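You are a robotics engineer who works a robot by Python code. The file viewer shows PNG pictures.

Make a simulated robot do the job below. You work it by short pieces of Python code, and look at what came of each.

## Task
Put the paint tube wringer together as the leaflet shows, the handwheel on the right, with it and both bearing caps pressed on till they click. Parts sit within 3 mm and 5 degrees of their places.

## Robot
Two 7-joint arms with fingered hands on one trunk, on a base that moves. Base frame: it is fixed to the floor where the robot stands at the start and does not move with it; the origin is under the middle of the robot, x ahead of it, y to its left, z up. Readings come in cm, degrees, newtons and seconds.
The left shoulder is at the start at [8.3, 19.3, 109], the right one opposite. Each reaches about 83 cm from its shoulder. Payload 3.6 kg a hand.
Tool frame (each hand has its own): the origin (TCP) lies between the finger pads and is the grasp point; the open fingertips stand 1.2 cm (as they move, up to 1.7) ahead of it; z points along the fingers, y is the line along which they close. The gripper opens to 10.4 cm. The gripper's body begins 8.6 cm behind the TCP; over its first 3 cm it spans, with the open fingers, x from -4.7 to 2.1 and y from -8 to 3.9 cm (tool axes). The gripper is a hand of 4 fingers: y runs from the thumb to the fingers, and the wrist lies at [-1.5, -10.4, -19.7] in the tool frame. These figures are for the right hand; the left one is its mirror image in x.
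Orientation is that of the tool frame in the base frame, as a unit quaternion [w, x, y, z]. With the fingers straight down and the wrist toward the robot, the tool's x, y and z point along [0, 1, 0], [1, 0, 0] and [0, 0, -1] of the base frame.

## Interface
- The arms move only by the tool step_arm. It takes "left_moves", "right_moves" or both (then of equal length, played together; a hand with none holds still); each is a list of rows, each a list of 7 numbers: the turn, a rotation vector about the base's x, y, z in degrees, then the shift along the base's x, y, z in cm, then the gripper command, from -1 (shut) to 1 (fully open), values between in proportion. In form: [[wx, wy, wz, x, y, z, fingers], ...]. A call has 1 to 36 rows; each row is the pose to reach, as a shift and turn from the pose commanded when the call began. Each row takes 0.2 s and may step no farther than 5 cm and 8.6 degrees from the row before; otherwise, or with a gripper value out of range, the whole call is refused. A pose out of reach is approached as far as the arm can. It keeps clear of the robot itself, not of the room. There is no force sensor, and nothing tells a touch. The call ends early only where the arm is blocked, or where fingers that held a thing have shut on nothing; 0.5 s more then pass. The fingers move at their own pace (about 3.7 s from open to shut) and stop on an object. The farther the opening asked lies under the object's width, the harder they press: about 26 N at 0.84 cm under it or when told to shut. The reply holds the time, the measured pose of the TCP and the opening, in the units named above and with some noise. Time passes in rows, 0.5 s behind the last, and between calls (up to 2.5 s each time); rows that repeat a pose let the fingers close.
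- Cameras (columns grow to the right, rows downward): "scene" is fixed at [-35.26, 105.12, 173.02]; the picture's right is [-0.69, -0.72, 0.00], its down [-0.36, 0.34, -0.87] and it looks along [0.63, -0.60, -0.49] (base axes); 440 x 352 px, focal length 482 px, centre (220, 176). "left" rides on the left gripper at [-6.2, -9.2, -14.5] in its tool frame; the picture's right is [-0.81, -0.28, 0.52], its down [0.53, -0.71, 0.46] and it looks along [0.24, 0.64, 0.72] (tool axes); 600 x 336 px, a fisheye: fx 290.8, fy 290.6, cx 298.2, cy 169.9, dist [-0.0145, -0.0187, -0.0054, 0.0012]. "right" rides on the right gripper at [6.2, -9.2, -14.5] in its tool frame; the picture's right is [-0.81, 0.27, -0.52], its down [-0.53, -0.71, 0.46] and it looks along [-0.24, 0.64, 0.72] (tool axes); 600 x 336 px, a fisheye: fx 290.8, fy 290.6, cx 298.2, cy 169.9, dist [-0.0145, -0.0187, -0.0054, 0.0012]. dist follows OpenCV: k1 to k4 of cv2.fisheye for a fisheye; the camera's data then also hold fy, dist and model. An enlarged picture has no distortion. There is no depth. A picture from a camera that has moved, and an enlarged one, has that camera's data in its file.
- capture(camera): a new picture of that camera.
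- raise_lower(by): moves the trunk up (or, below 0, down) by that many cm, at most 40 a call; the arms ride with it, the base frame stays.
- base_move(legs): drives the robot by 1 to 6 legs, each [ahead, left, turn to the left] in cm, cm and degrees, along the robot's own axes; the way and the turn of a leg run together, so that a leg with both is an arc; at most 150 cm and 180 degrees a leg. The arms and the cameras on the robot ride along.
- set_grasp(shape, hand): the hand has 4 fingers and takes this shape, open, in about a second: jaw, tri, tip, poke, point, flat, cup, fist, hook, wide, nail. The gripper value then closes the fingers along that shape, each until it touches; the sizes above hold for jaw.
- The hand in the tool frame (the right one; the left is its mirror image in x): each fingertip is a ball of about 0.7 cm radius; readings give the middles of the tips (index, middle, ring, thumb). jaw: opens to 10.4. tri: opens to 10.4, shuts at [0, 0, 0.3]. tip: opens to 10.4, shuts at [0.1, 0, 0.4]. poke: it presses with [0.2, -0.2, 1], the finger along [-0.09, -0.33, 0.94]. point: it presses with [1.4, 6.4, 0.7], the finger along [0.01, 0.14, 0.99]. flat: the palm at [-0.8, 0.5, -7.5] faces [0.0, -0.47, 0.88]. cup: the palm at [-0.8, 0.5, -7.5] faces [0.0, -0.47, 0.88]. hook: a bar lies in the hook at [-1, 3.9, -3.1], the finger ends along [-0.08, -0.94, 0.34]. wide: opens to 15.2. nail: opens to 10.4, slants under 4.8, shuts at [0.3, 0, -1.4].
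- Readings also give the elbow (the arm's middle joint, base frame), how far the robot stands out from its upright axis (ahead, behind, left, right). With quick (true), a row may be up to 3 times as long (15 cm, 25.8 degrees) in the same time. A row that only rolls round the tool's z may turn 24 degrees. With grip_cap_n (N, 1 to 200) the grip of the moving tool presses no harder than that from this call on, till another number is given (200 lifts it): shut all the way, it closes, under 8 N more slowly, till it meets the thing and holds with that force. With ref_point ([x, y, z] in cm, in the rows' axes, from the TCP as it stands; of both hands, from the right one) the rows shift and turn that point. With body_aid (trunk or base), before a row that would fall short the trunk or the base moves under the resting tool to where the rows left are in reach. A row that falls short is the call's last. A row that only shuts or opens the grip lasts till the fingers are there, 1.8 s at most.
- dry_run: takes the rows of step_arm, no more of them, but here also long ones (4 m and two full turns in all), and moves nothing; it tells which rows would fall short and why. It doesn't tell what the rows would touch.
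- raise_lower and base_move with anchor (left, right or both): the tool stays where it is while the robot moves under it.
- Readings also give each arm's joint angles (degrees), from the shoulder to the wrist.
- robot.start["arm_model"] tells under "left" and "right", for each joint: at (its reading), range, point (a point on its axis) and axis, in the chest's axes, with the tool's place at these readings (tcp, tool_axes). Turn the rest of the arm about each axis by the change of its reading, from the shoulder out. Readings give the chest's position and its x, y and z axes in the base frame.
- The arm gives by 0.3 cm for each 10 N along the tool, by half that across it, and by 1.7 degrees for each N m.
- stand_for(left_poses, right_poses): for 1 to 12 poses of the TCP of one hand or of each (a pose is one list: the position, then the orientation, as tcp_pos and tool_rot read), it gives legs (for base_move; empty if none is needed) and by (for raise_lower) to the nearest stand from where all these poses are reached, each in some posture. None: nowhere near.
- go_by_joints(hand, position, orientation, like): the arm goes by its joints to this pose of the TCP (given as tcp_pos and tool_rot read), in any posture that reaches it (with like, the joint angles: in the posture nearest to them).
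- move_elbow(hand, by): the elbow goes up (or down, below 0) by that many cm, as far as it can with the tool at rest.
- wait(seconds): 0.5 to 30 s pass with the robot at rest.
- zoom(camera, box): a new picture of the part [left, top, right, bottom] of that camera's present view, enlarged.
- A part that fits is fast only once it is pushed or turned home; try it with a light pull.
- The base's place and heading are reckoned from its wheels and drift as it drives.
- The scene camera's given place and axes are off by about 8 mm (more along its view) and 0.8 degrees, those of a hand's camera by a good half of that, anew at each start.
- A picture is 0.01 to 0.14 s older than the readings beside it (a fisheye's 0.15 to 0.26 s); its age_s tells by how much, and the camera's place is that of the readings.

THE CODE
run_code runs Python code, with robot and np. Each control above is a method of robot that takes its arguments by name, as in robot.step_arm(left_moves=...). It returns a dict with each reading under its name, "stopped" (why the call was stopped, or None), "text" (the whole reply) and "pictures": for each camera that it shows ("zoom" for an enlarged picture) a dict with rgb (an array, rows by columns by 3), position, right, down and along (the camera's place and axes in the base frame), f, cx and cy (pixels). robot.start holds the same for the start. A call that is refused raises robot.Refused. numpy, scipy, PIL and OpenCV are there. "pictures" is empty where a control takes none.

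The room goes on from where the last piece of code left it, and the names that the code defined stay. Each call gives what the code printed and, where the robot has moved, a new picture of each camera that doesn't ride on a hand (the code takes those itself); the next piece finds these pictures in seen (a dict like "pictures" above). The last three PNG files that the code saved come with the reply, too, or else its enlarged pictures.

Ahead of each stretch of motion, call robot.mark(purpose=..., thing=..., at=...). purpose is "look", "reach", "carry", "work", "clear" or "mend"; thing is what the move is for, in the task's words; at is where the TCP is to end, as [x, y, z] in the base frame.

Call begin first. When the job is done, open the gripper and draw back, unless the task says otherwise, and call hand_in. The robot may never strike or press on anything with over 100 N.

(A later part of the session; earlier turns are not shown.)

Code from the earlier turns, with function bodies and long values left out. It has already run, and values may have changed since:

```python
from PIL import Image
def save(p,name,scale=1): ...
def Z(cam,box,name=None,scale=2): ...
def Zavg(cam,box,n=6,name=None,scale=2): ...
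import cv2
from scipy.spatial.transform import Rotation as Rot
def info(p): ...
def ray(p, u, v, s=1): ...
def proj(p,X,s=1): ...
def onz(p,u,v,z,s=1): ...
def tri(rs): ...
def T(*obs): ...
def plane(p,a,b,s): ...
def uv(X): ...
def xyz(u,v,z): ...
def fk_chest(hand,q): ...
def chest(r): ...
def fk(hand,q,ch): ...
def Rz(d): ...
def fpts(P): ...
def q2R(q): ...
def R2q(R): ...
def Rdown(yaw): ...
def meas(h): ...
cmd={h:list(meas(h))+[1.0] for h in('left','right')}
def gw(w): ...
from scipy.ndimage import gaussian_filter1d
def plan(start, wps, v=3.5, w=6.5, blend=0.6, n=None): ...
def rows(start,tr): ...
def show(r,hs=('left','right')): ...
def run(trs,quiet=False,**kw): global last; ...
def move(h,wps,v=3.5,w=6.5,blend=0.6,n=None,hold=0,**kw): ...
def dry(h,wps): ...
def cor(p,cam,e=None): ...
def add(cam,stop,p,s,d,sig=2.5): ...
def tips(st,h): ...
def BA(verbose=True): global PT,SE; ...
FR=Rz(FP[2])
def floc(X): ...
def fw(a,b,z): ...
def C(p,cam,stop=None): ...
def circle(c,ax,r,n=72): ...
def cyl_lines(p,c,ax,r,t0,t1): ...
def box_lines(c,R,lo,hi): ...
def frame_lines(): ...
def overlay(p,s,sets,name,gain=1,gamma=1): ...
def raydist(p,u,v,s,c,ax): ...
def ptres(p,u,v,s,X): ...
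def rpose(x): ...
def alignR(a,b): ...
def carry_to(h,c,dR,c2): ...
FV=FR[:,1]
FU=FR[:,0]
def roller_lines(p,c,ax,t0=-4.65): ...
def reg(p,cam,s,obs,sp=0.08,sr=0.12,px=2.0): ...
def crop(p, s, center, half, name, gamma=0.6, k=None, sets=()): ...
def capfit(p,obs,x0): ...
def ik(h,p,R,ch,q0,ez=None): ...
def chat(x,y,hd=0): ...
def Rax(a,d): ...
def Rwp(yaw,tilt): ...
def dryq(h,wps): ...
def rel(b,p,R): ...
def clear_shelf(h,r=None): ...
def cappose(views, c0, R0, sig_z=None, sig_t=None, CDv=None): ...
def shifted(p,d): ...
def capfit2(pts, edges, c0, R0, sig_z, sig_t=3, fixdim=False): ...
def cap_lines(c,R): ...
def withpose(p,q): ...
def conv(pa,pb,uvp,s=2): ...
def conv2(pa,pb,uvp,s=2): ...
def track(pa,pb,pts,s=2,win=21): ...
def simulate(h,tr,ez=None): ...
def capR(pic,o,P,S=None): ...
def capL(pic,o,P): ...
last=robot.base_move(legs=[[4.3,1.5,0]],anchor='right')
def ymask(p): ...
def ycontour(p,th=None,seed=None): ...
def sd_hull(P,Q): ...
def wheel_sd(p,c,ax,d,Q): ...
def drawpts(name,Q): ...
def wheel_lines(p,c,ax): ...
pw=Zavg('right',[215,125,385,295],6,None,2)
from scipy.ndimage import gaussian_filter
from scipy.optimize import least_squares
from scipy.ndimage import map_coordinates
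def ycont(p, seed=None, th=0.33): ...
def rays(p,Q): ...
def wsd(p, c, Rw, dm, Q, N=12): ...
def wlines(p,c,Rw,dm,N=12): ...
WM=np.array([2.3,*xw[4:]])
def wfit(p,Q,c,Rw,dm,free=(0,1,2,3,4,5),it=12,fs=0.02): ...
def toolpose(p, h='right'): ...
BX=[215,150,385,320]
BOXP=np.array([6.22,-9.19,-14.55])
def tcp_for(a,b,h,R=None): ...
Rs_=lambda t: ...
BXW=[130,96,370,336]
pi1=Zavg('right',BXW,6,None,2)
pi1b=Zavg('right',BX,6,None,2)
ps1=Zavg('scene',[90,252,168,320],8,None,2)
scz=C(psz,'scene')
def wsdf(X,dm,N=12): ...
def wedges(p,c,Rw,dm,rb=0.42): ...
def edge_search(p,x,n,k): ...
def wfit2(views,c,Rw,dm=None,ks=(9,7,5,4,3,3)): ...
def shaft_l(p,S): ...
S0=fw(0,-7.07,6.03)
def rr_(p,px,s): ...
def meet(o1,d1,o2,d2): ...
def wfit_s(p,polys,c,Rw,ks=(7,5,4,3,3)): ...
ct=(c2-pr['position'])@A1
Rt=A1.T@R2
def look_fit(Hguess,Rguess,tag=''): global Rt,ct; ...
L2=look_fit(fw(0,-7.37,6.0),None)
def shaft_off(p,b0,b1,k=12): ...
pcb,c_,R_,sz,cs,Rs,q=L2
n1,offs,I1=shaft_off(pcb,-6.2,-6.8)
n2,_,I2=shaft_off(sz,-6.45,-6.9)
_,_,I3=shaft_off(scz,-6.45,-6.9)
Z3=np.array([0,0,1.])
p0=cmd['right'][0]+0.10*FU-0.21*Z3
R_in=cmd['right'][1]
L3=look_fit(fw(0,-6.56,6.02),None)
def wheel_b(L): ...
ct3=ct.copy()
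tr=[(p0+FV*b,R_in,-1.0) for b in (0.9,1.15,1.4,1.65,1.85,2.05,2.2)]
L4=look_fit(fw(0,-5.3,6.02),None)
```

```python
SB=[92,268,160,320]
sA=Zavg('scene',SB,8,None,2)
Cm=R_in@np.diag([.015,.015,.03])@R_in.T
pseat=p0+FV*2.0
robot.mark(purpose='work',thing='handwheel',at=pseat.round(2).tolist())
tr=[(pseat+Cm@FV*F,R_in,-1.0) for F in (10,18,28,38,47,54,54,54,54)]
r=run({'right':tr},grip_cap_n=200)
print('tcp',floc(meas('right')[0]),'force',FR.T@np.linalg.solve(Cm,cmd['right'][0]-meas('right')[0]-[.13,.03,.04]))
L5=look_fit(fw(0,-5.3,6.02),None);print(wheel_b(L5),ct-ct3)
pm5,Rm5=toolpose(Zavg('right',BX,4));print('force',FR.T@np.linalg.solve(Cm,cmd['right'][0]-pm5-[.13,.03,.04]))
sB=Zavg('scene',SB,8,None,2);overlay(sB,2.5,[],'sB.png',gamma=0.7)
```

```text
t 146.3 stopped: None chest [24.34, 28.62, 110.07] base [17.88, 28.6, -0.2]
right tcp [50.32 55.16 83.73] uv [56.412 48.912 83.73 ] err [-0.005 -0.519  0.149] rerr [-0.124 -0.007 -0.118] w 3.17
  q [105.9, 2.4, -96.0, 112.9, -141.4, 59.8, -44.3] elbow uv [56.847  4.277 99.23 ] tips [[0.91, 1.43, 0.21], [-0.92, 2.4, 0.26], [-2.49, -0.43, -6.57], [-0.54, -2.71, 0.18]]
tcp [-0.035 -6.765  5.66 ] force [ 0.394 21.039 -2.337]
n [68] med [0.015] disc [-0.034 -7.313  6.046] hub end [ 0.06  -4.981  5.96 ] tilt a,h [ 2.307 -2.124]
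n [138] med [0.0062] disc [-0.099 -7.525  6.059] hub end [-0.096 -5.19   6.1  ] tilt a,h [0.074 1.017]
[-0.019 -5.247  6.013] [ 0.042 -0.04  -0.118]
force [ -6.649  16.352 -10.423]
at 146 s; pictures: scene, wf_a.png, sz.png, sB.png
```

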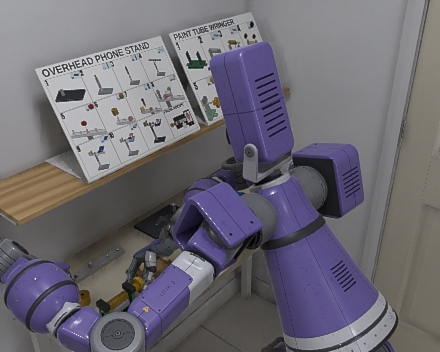

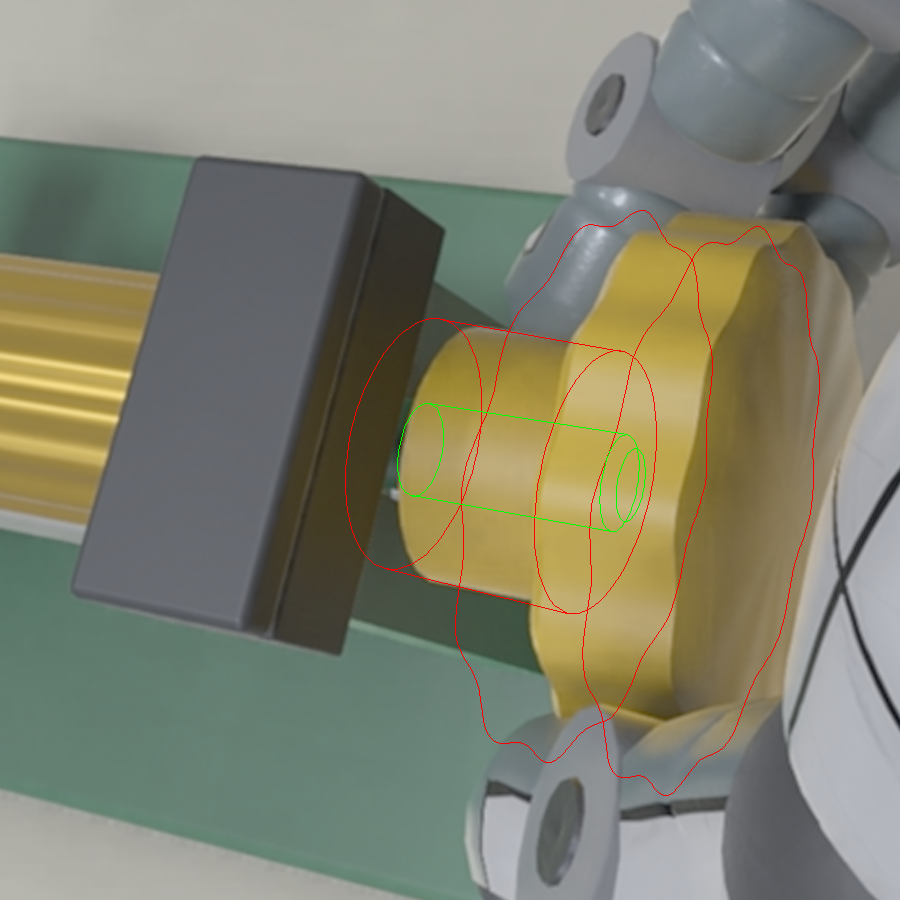

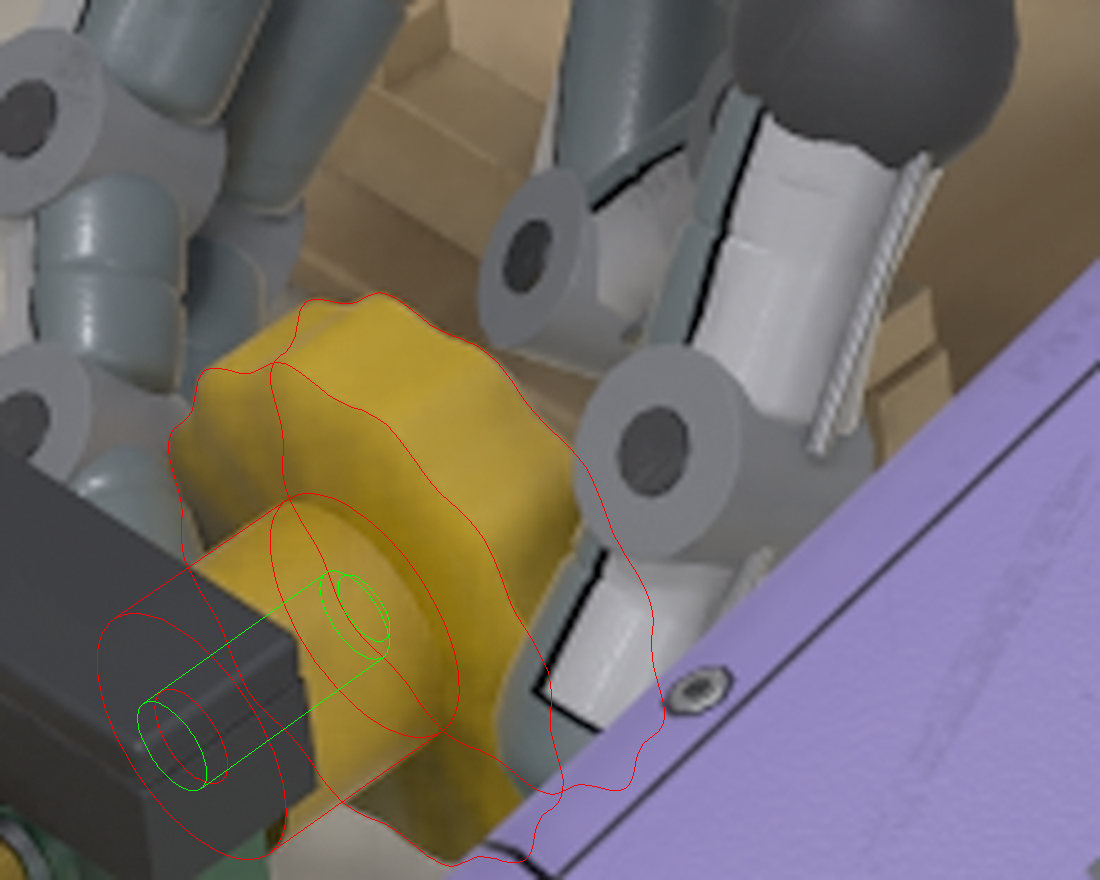

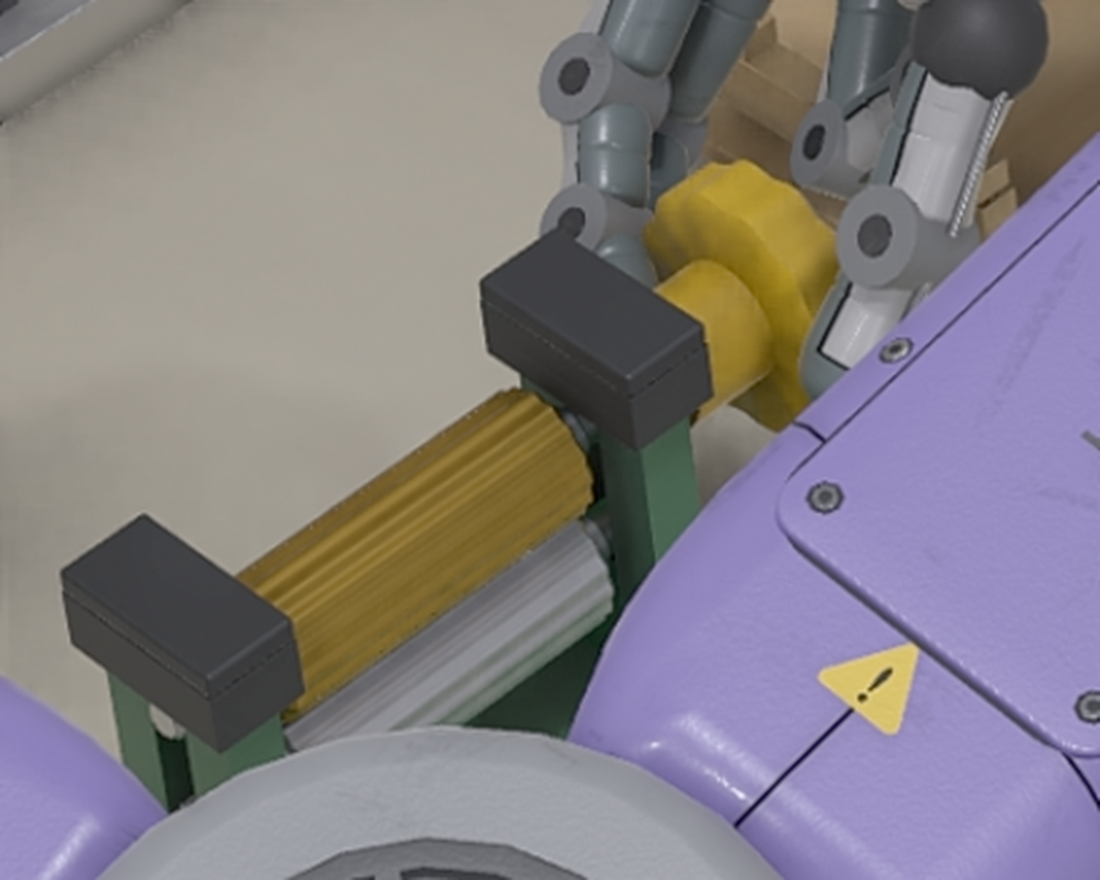

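```python
a=np.asarray(sA['rgb'],float);b=np.asarray(sB['rgb'],float)
d=np.clip(128+(b-a)*3,0,255).astype('uint8');Image.fromarray(d).resize((1100,880),Image.LANCZOS).save('d.png')
def pair(pa,pb,ctr,half,name,s=2.5):
    qa=crop(pa,s,ctr,half,None)['rgb'];qb=crop(pb,s,ctr,half,None)['rgb']
    im=255*(np.hstack([qa,qb])/255)**0.6
    im[::100]=im[::100]*.6+100;im[:,::100]=im[:,::100]*.6+100
    Image.fromarray(np.clip(im,0,255).astype('uint8')).save(name)
pair(sA,sB,(170,722),50,'pa.png');pair(sA,sB,(560,460),90,'pb.png')
sAc=C(sA,'scene');print('px per cm b',proj(sAc,fw(0,1,6),2.5)-proj(sAc,fw(0,0,6),2.5))
print(np.degrees(Rot.from_matrix(L4[5].T@L5[5]).as_rotvec()))
```

```text
px per cm b [[-49.118  35.313]]
[ 0.749 -0.947 -4.692]
at 146 s; pictures: d.png, pa.png, pb.png
```

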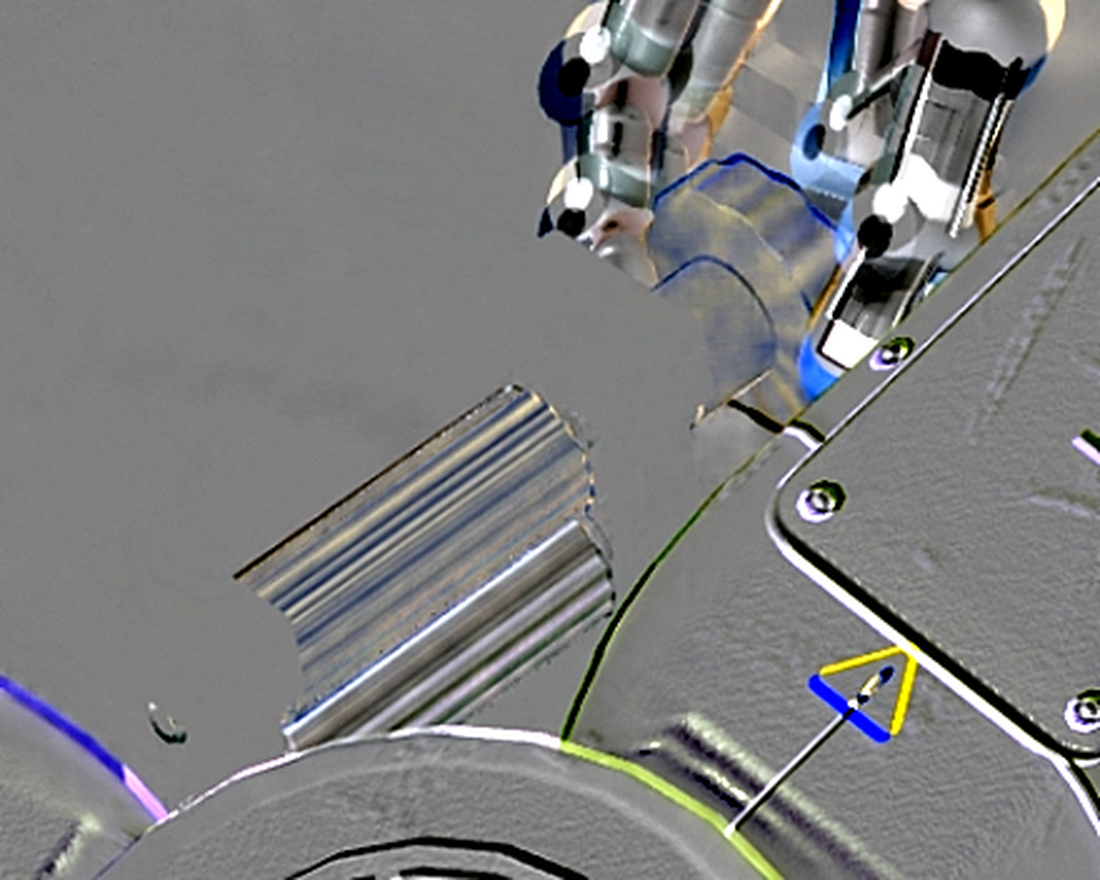

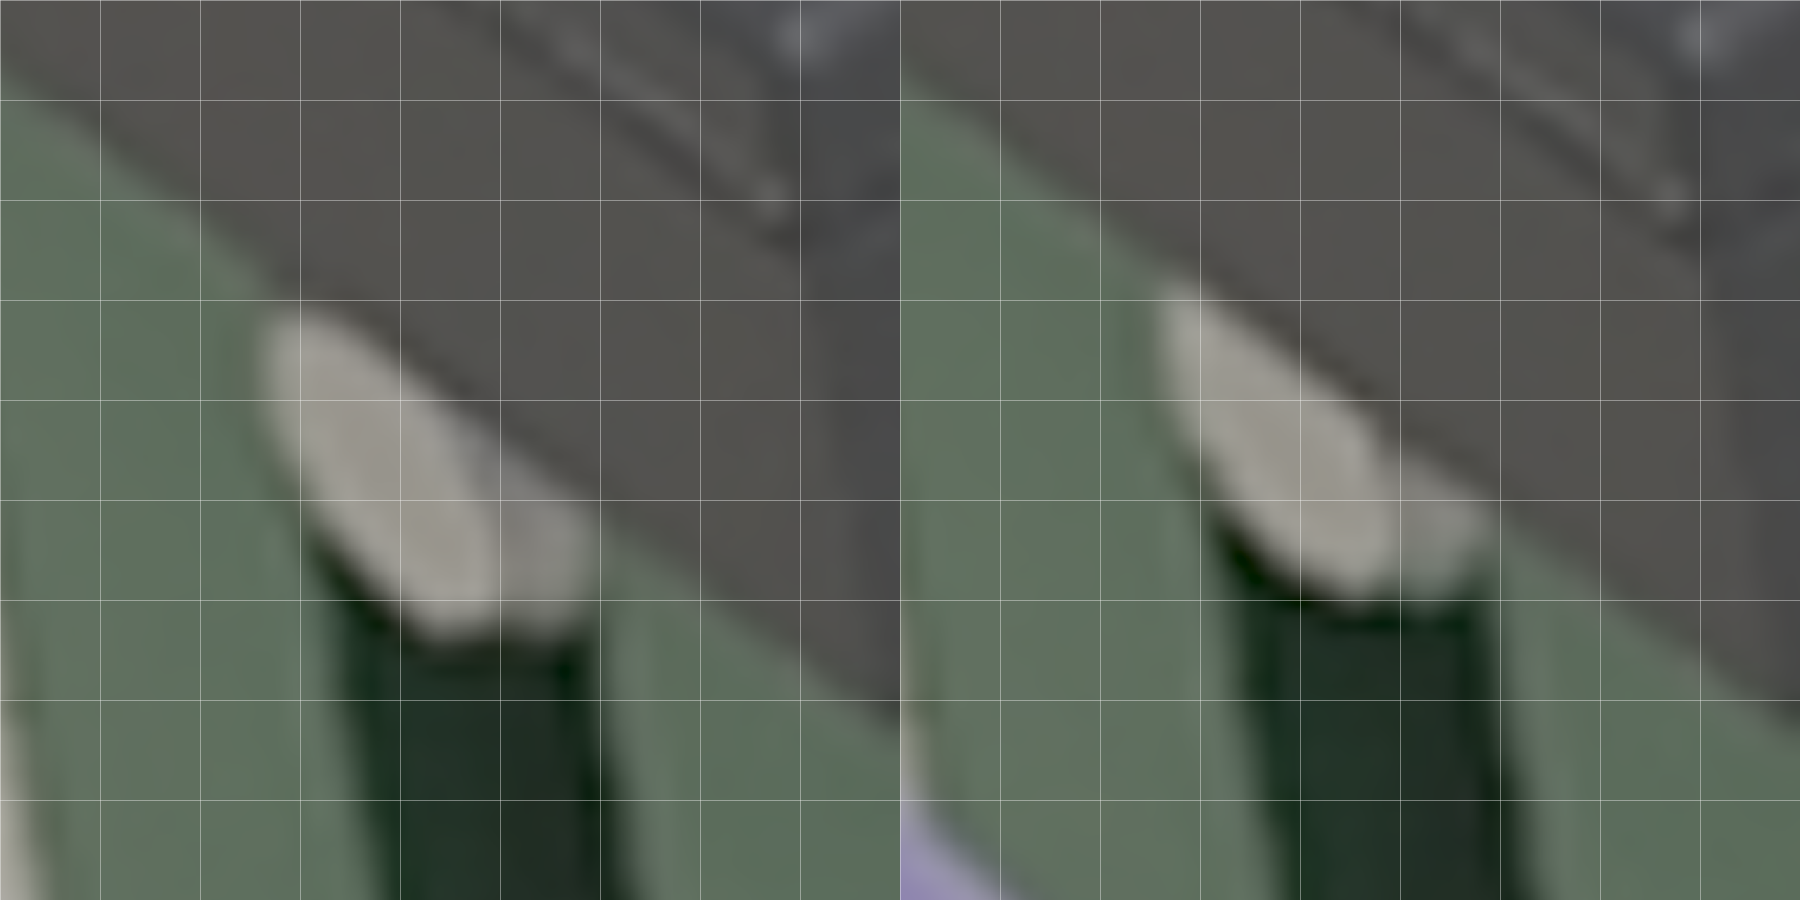

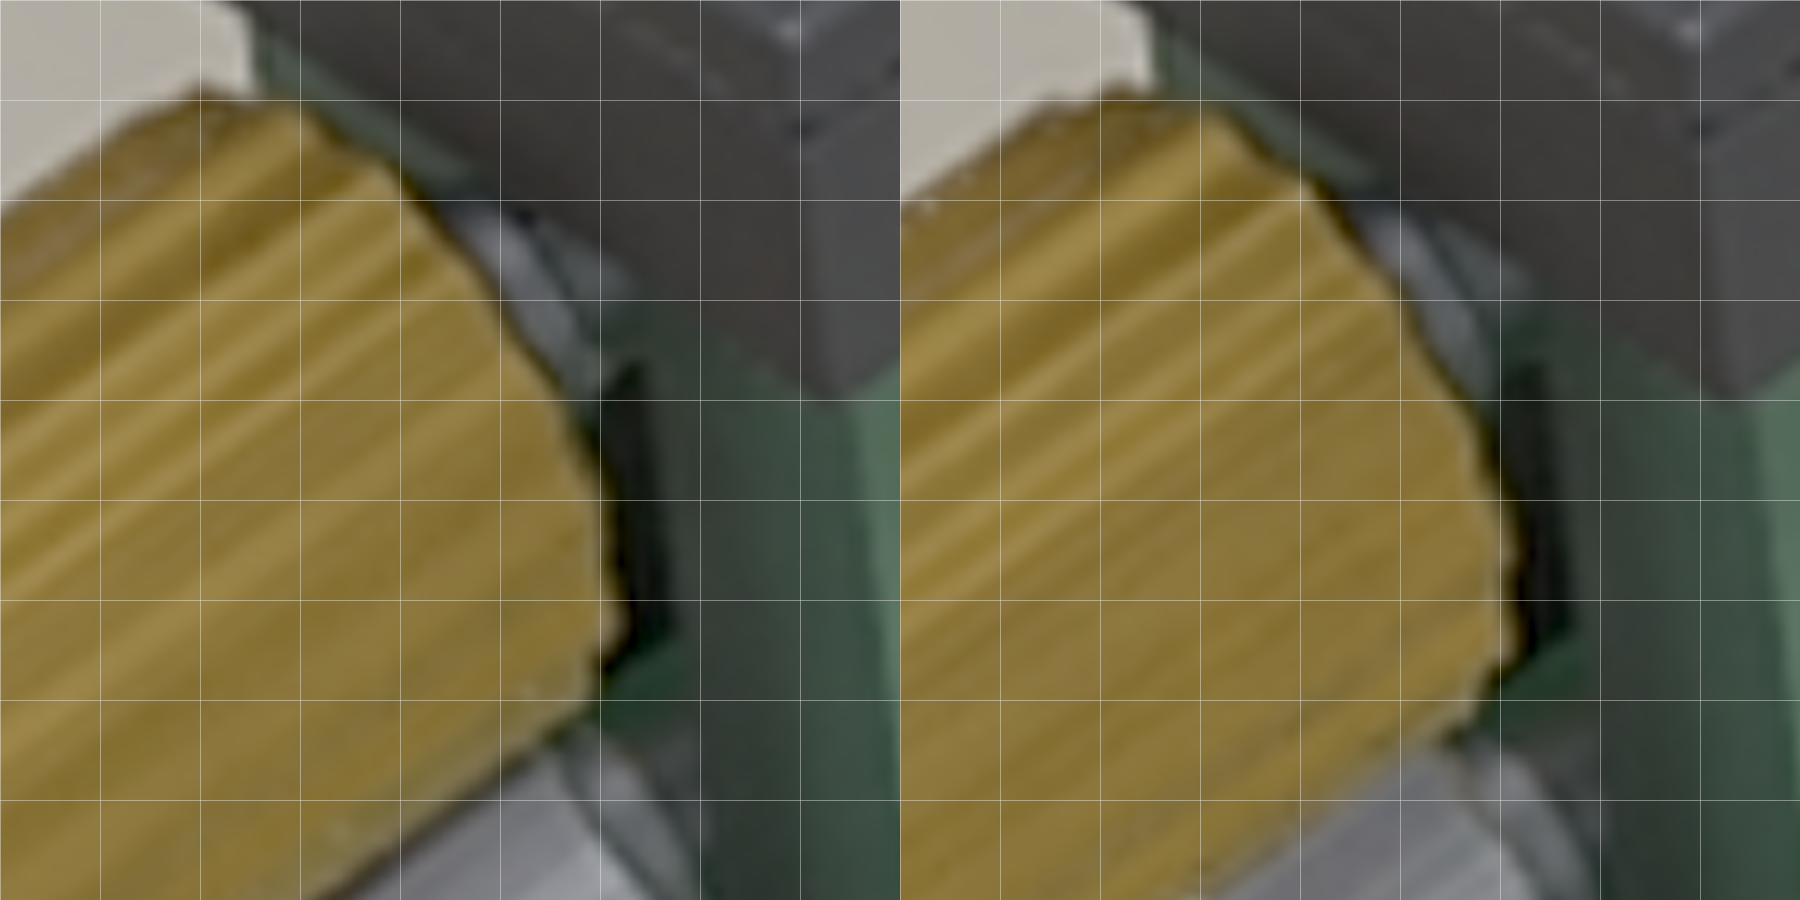

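```python
PT={'co_f':fw(-1.89,-5.05,6.76),'co_b':fw(1.89,-5.05,6.76),'ct_f':fw(-1.85,-5.0,8.3),'ct_b':fw(1.85,-5.0,8.3),'ci_f':fw(-1.85,-3.4,8.3),'ci_b':fw(1.85,-3.4,8.3)}
X=np.array(list(PT.values()))
def gray(p): return np.clip(255*(np.asarray(p['rgb']).mean(2)/255)**.6,0,255).astype('uint8')
def rel_shift(pa,pb):
    xa=proj(pa,X);xb0=proj(pb,X);ok=(xa[:,0]>12)&(xb0[:,0]>12)
    xb,st,er=cv2.calcOpticalFlowPyrLK(gray(pa),gray(pb),xa.astype('float32')[:,None],xb0.astype('float32')[:,None].copy(),winSize=(17,17),maxLevel=1,flags=cv2.OPTFLOW_USE_INITIAL_FLOW)
    xb=xb[:,0]
    o=least_squares(lambda t:(proj(pa,X-t)-xb)[ok].ravel(),np.zeros(3),loss='soft_l1',f_scale=0.3)
    return FR.T@o.x,o.fun.round(1)
print('L3->L4',rel_shift(L3[0],L4[0]));print('L4->L5',rel_shift(L4[0],L5[0]));print('L3->L5',rel_shift(L3[0],L5[0]))
print('cmd L3->L5',FR.T@(cmd['right'][0]-(p0+FV*.75)))
for L in(L2,L3,L4,L5):print(floc(L[0]['position']))
```

```text
L3->L4 (array([0.006, 1.439, 0.016]), array([-0.1,  0.1, -0.1, -0.1, -0. , -0.1,  0.7,  0.1]))
L4->L5 (array([-0.106,  0.663, -0.121]), array([-0.1,  0.2, -4.6, -2.3, -0.3, -0. ,  9.9,  0.7,  6.4, -0.1]))
L3->L5 (array([-0.102,  2.102, -0.111]), array([ 0.2,  0.3, -0.6,  0.3,  0.3, -0.1, -0.2, -0.7]))
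cmd L3->L5 [-0.173  2.496 -0.365]
[ -2.05  -16.201  22.04 ]
[ -2.051 -15.524  21.83 ]
[ -2.093 -14.242  21.86 ]
[ -2.049 -13.501  21.739]
at 146 s; pictures: none, as the robot has not moved
```

```python
pun=p0+FV*0.75+FR@np.array([-0.08,2.03,-0.10])
pa_=cmd['right'][0].copy()
tr=[(pa_+(pun-pa_)*t,R_in,-1.0) for t in(0.5,1)]+[(pun-FV*b+Z3*0.08*b,R_in,-1.0) for b in(0.2,0.4,0.55)]
r=run({'right':tr})
ct=ct3+ (np.stack([L5[0][k] for k in('right','down','along')],0)@(-FV*0.6+Z3*0.1));Rt=Rt@np.eye(3)
A5=np.stack([L5[0][k] for k in('right','down','along')],1);Rt=A5.T@L5[5]
L6=look_fit(fw(0,-5.5,6.02),None);print(wheel_b(L6),'in hand',FR.T@A5@(ct-ct3))
print('L3->L6',rel_shift(L3[0],L6[0]),'cmd',FR.T@(cmd['right'][0]-(p0+FV*.75)))
sC=Zavg('scene',SB,8,None,2);pair(sB,sC,(660,340),190,'pb.png')
```

```text
t 147.6 stopped: None chest [24.35, 28.72, 110.08] base [17.88, 28.61, -0.1]
right tcp [50.24 54.81 83.91] uv [56.292 48.574 83.91 ] err [-0.295  0.129  0.02 ] rerr [ 0.138 -0.001  0.275] w 2.98
  q [105.9, 3.5, -95.9, 114.1, -141.4, 59.6, -44.5] elbow uv [56.629  3.708 99.41 ] tips [[0.77, 1.69, 0.22], [-0.92, 2.4, 0.26], [-2.49, -0.43, -6.57], [-0.33, -2.61, 0.24]]
n [122] med [0.0179] disc [-0.138 -7.988  5.975] hub end [-0.03  -5.664  6.174] tilt a,h [2.641 4.901]
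n [147] med [0.0096] disc [-0.038 -7.777  5.967] hub end [-0.003 -5.442  5.974] tilt a,h [0.876 0.169]
[-0.029 -5.422  6.004] in hand [ 0.035 -0.425 -0.019]
L3->L6 (array([-0.201,  1.88 ,  0.   ]), array([ 0.4,  0.4, -1.1,  0.3,  0.6, -0.1, -0.6, -0.8])) cmd [-0.08   1.48  -0.056]
at 148 s; pictures: scene, wf_a.png, sz.png, pb.png
```

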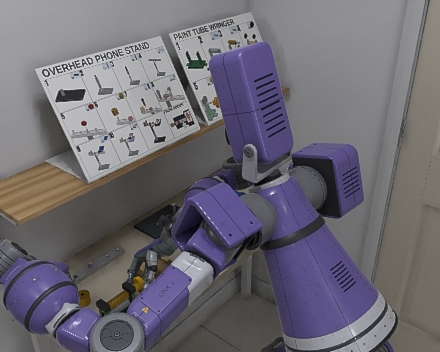

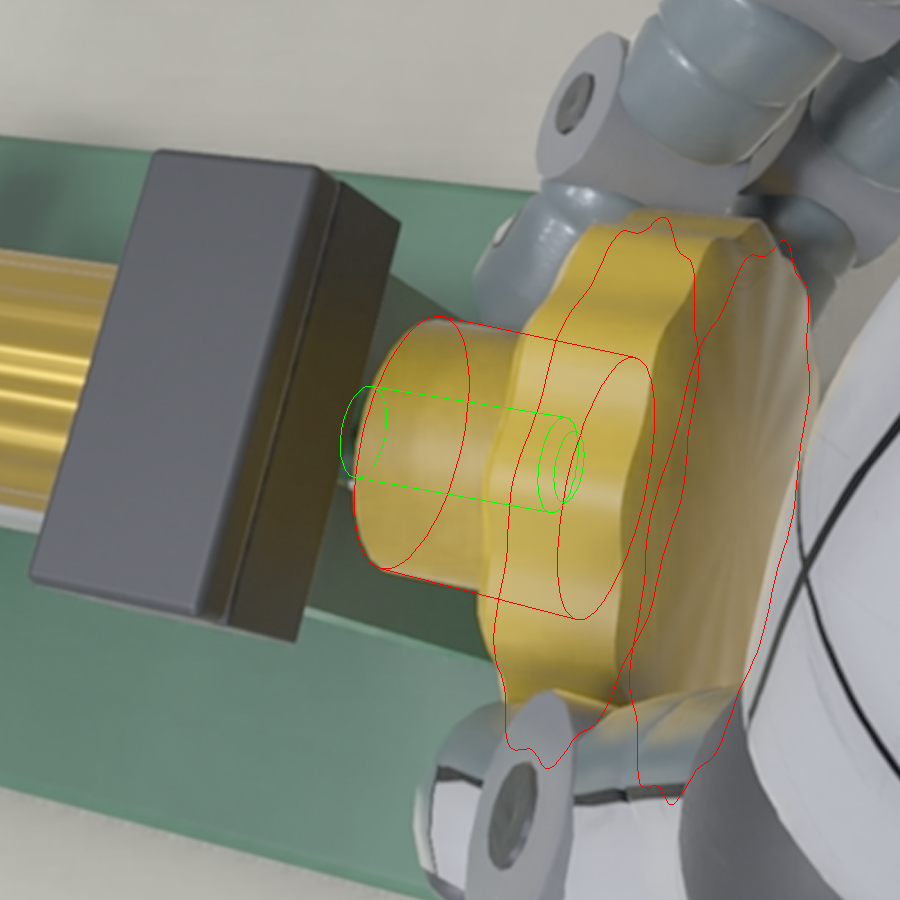

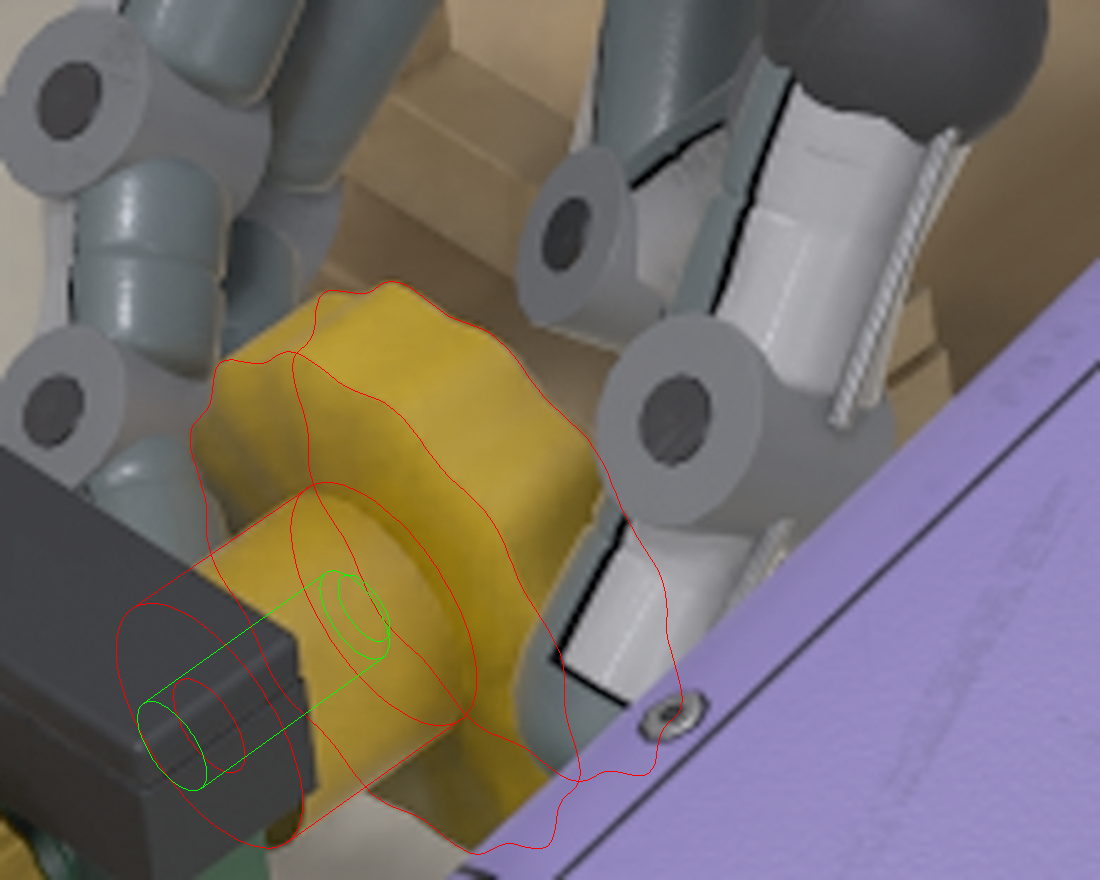

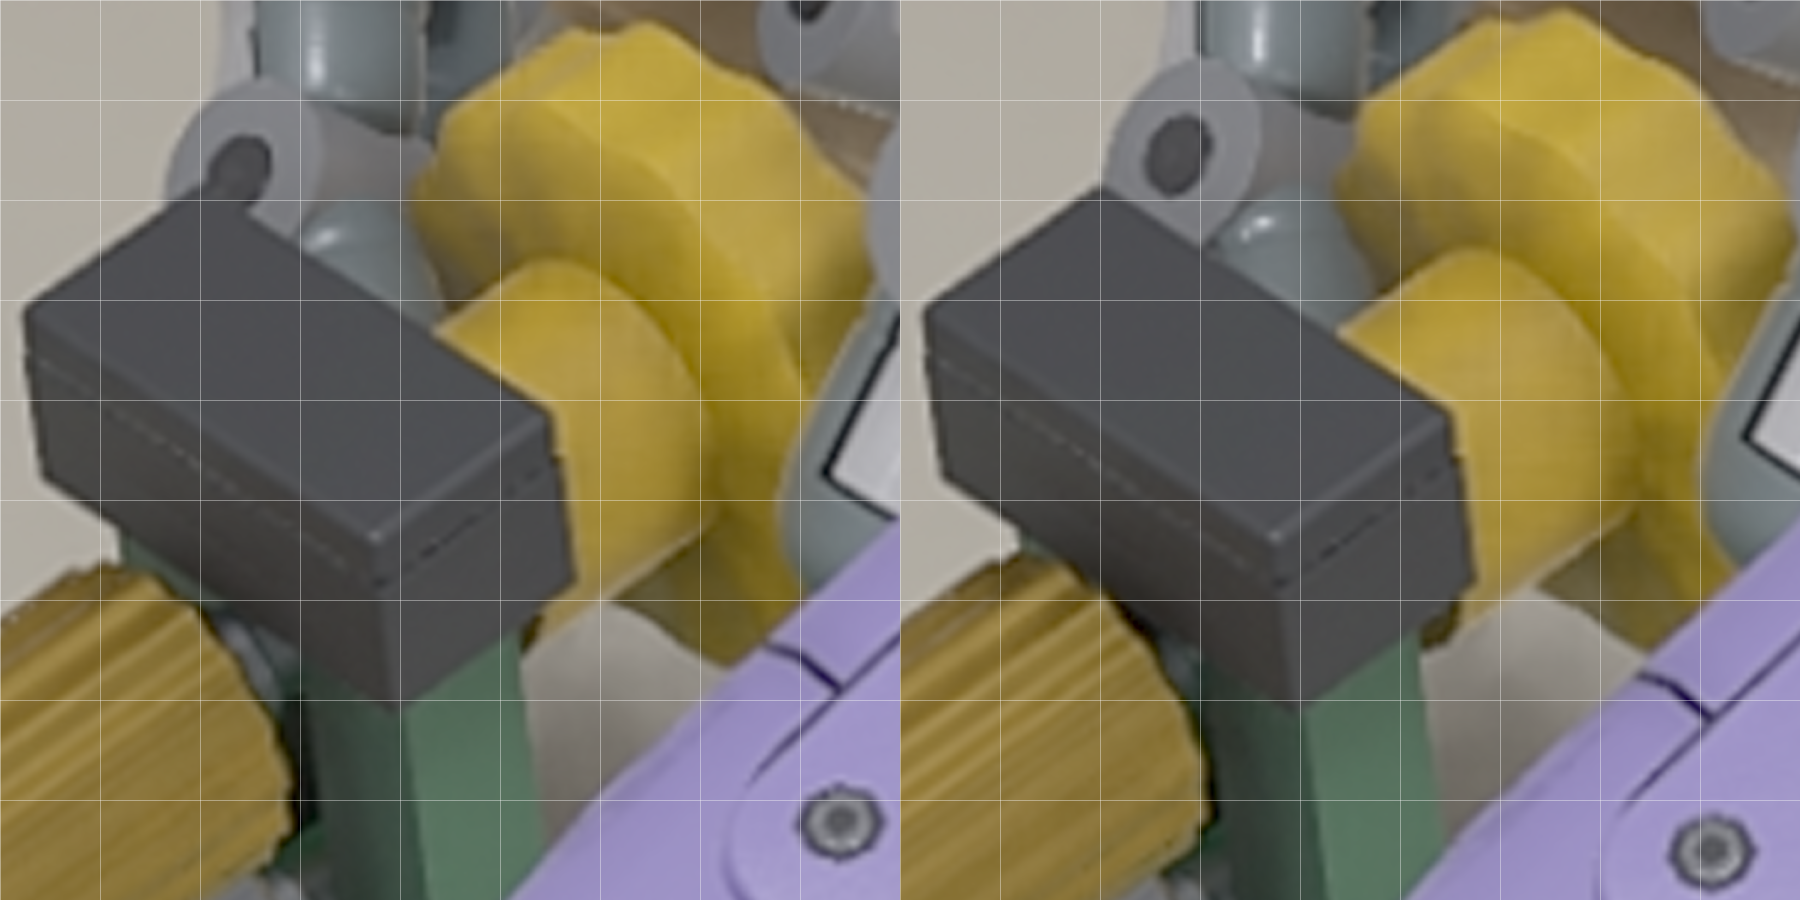

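```python
def unwrap(p,r,b0,b1,c_off=(0,0)):
    th=np.radians(np.linspace(70,200,261));bs=np.linspace(b0,b1,int(abs(b1-b0)*100)+1)
    P=np.array([fw(c_off[0],b,6.03+c_off[1]) for b in bs])[:,None]+r*(np.cos(th)[None,:,None]*FU+np.sin(th)[None,:,None]*Z3)
    x=proj(C(p,'scene'),P.reshape(-1,3));im=np.asarray(p['rgb'],float)
    return np.stack([map_coordinates(im[...,j],[x[:,1],x[:,0]],order=3) for j in range(3)],-1).reshape(len(bs),261,3),bs
ims=[]
for nm,p in(('A',sA),('B',sB),('C',sC)):
    I,bs=unwrap(p,1.17,-2.4,-4.0);Y=(I[...,0]+I[...,1])/2-I[...,2];pr_=Y[:,60:220].mean(1)
    hi,lo=pr_[:30].mean(),pr_[-25:].mean();e=bs[0]-np.clip((pr_-lo)/(hi-lo),0,1).sum()*0.01
    I2,bs2=unwrap(p,1.1,-6.2,-7.8);g=gaussian_filter1d(I2[:,10:70].mean((1,2)),2);e2=bs2[np.argmin(np.gradient(g))]
    I3,bs3=unwrap(p,2.23,-7.4,-9.0);Y=(I3[...,0]+I3[...,1])/2-I3[...,2];pr_=Y[:,30:150].mean(1);hi,lo=pr_[20:50].mean(),pr_[-55:-35].mean();e3=bs3[0]-np.clip((pr_[:-35]-lo)/(hi-lo),0,1).sum()*0.01
    print(nm,'roller end',round(e,3),'hub/disc',round(e2,3),'disc face',round(e3,3),'rel',round(e2-e,3),round(e3-e,3))
    ims.append(np.vstack([I,I2,I3]))
Image.fromarray(np.clip(np.hstack(ims)*1.5,0,255).astype('uint8')).resize((1566,966),Image.BICUBIC).save('unw.png')
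print(np.degrees(Rot.from_matrix(L5[5].T@L6[5]).as_rotvec()))
```

```text
A roller end -2.895 hub/disc -6.975 disc face -8.184 rel -4.079 -5.289
B roller end -2.904 hub/disc -6.894 disc face -8.118 rel -3.99 -5.214
C roller end -3.03 hub/disc -7.055 disc face -8.238 rel -4.026 -5.208
[0.029 1.167 2.1  ]
at 148 s; pictures: unw.png
```

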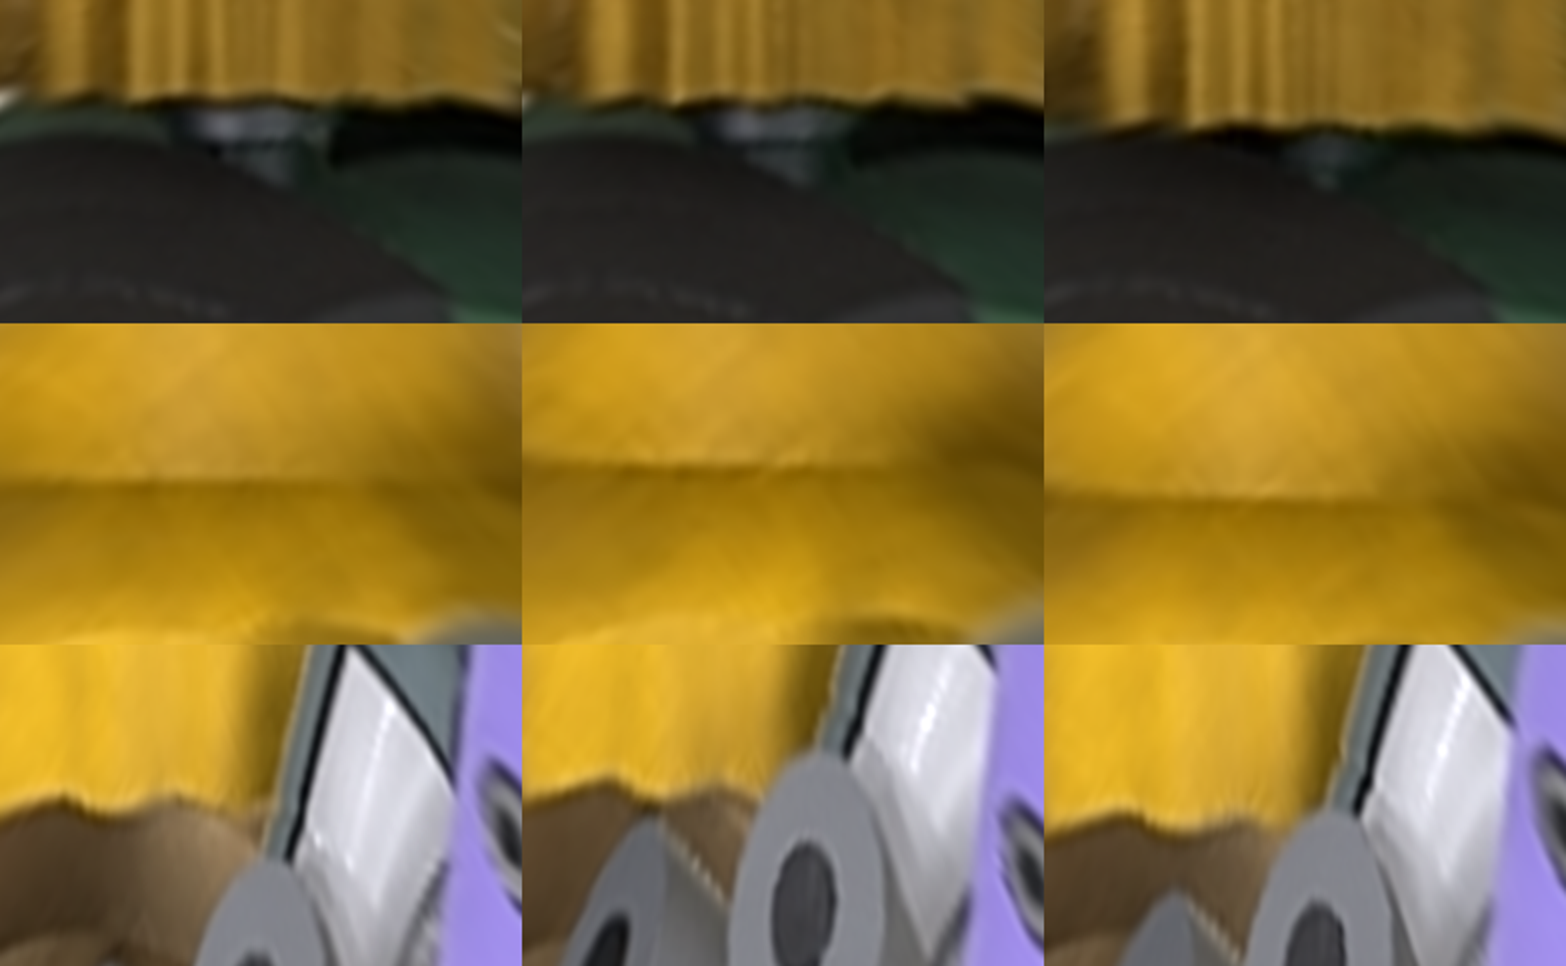

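```python
pm1,Rm1=toolpose(pi1b);pcw=C(pi1,'right');sc1=C(ps1,'scene')
for nm,h_,s_ in(('DIP',(875,332),(645,255)),('PIP',(963,218),(668,142)),('thumbIP',(810,765),(888,273))):
    a,b=meet(pcw['position'],rr_(pcw,h_,2),sc1['position'],rr_(sc1,s_,2.5));print(nm,Rm1.T@(a-pm1),np.linalg.norm(a-b))
pm0,Rm0=meas('right')[0],None
pc0=C(pw,'right');R0_=Rwp(5,34);p0_=pw['position']-R0_@BOXP
for nm,px,x0 in(('DIP',(617,220),1.8),('PIP',(757,62),2.1)):
    o=R0_.T@(pc0['position']-p0_);d=R0_.T@rr_(pc0,px,2);print('open 5.9',nm,o+d*(x0-o[0])/d[0])
o=Rm1.T@(sc1['position']-pm1);d=Rm1.T@rr_(sc1,(856,218),2.5);print('ring joint',o+d*(-1.9-o[0])/d[0])
print('axis in tool',R_in.T@FV,'tool axes in frame',(FR.T@R_in).round(2))
print([floc(t).round(2) for t in tips(last,'right')])
```

```text
DIP [ 1.503  3.145 -1.052] 0.1306775215601297
PIP [ 1.705  3.792 -3.511] 0.1148499053472725
thumbIP [ 0.571 -3.738 -1.81 ] 0.17133110694435522
open 5.9 DIP [ 1.8    3.643 -1.819]
open 5.9 PIP [ 2.1    3.344 -4.61 ]
ring joint [-1.9    1.52  -3.643]
axis in tool [0.678 0.051 0.733] tool axes in frame [[ 0.25  0.92 -0.29]
 [ 0.68  0.05  0.73]
 [ 0.69 -0.38 -0.61]]
[array([ 1.53, -6.33,  5.6 ]), array([ 1.76, -7.4 ,  4.14]), array([  0.78, -13.63,   8.3 ]), array([-2.72, -7.3 ,  6.45])]
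at 148 s; pictures: none, as the robot has not moved
```

```python
go=gw(5.7);tipI=np.array([0.9,3.5,0.38])
pn=pun-FV*0.2-FU*0.08
offc=np.array([0.2,0.04,0.0])
def tcp_tip(a,b,h): return fw(a,b,h)-R_in@tipI+offc
print(floc(pn),floc(tcp_tip(0,-9.4,6.0)))
bT=floc(tcp_tip(0,-9.55,6.0))[1]
w1=pn+FV*(bT-floc(pn)[1])
tr=[(pn,R_in,-1.0),(pn,R_in,go)]+plan((pn,R_in,go),[(w1,None,None),(tcp_tip(0,-9.4,6.0),None,None)],v=1.1,blend=0.35)
for t in tr: print(floc(t[0]-offc+R_in@tipI).round(2),end=' ')
t=robot.dry_run(right_moves=rows(cmd['right'],tr+[(tr[-1][0]+FV*2.2,R_in,go)]))['text'];print(t[:60]);assert 'every row is in reach' in t
robot.mark(purpose='reach',thing='handwheel',at=tcp_tip(0,-9.0,6.0).round(2).tolist())
r=run({'right':tr})
print([floc(t).round(2) for t in tips(last,'right')])
sD=Zavg('scene',SB,8,None,2);overlay(sD,2.5,[],'sB.png',gamma=0.7)
hD=C(Zavg('right',BXW,6,None,2),'right');overlay(hD,2,[(wlines(hD,fw(0,-7.74,6.03),L6[5],WM),'red'),([circle(tips(last,'right')[0],hD['along'],0.7)],'cyan')],'i1.png',gamma=0.7)
```

```text
[ 0.043 -6.916  5.776] [ -3.144 -10.449   6.931]
[ 3.19 -5.87  4.84] [ 3.19 -5.87  4.84] [ 3.19 -6.08  4.84] [ 3.19 -6.72  4.84] [ 3.19 -7.8   4.84] [ 3.18 -8.86  4.85] [ 2.79 -9.5   4.99] [ 1.81 -9.49  5.34] [ 0.81 -9.44  5.71] [ 0.2  -9.41  5.93] [ 0.  -9.4  6. ] every row is in reach
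right fingertips at the last pose, as 
t 151.0 stopped: None chest [24.36, 28.7, 110.09] base [17.88, 28.6, -0.2]
right tcp [47.5  51.22 85.06] uv [53.151 45.328 85.06 ] err [-0.158  0.079  0.059] rerr [ 0.109 -0.032 -0.273] w 5.67
  q [106.3, 8.1, -96.2, 125.2, -144.1, 64.9, -39.5] elbow uv [56.516  1.204 99.52 ] tips [[0.85, 3.64, 0.4], [-0.88, 3.53, 0.4], [-2.46, -0.7, -5.56], [0.02, -3.74, 0.2]]
[array([ 0.17, -9.31,  5.96]), array([ -0.36, -10.49,   4.8 ]), array([ -2.95, -16.14,   8.96]), array([ -6.8 , -10.37,   8.29])]
at 151 s; pictures: scene, sB.png, i1.png
```

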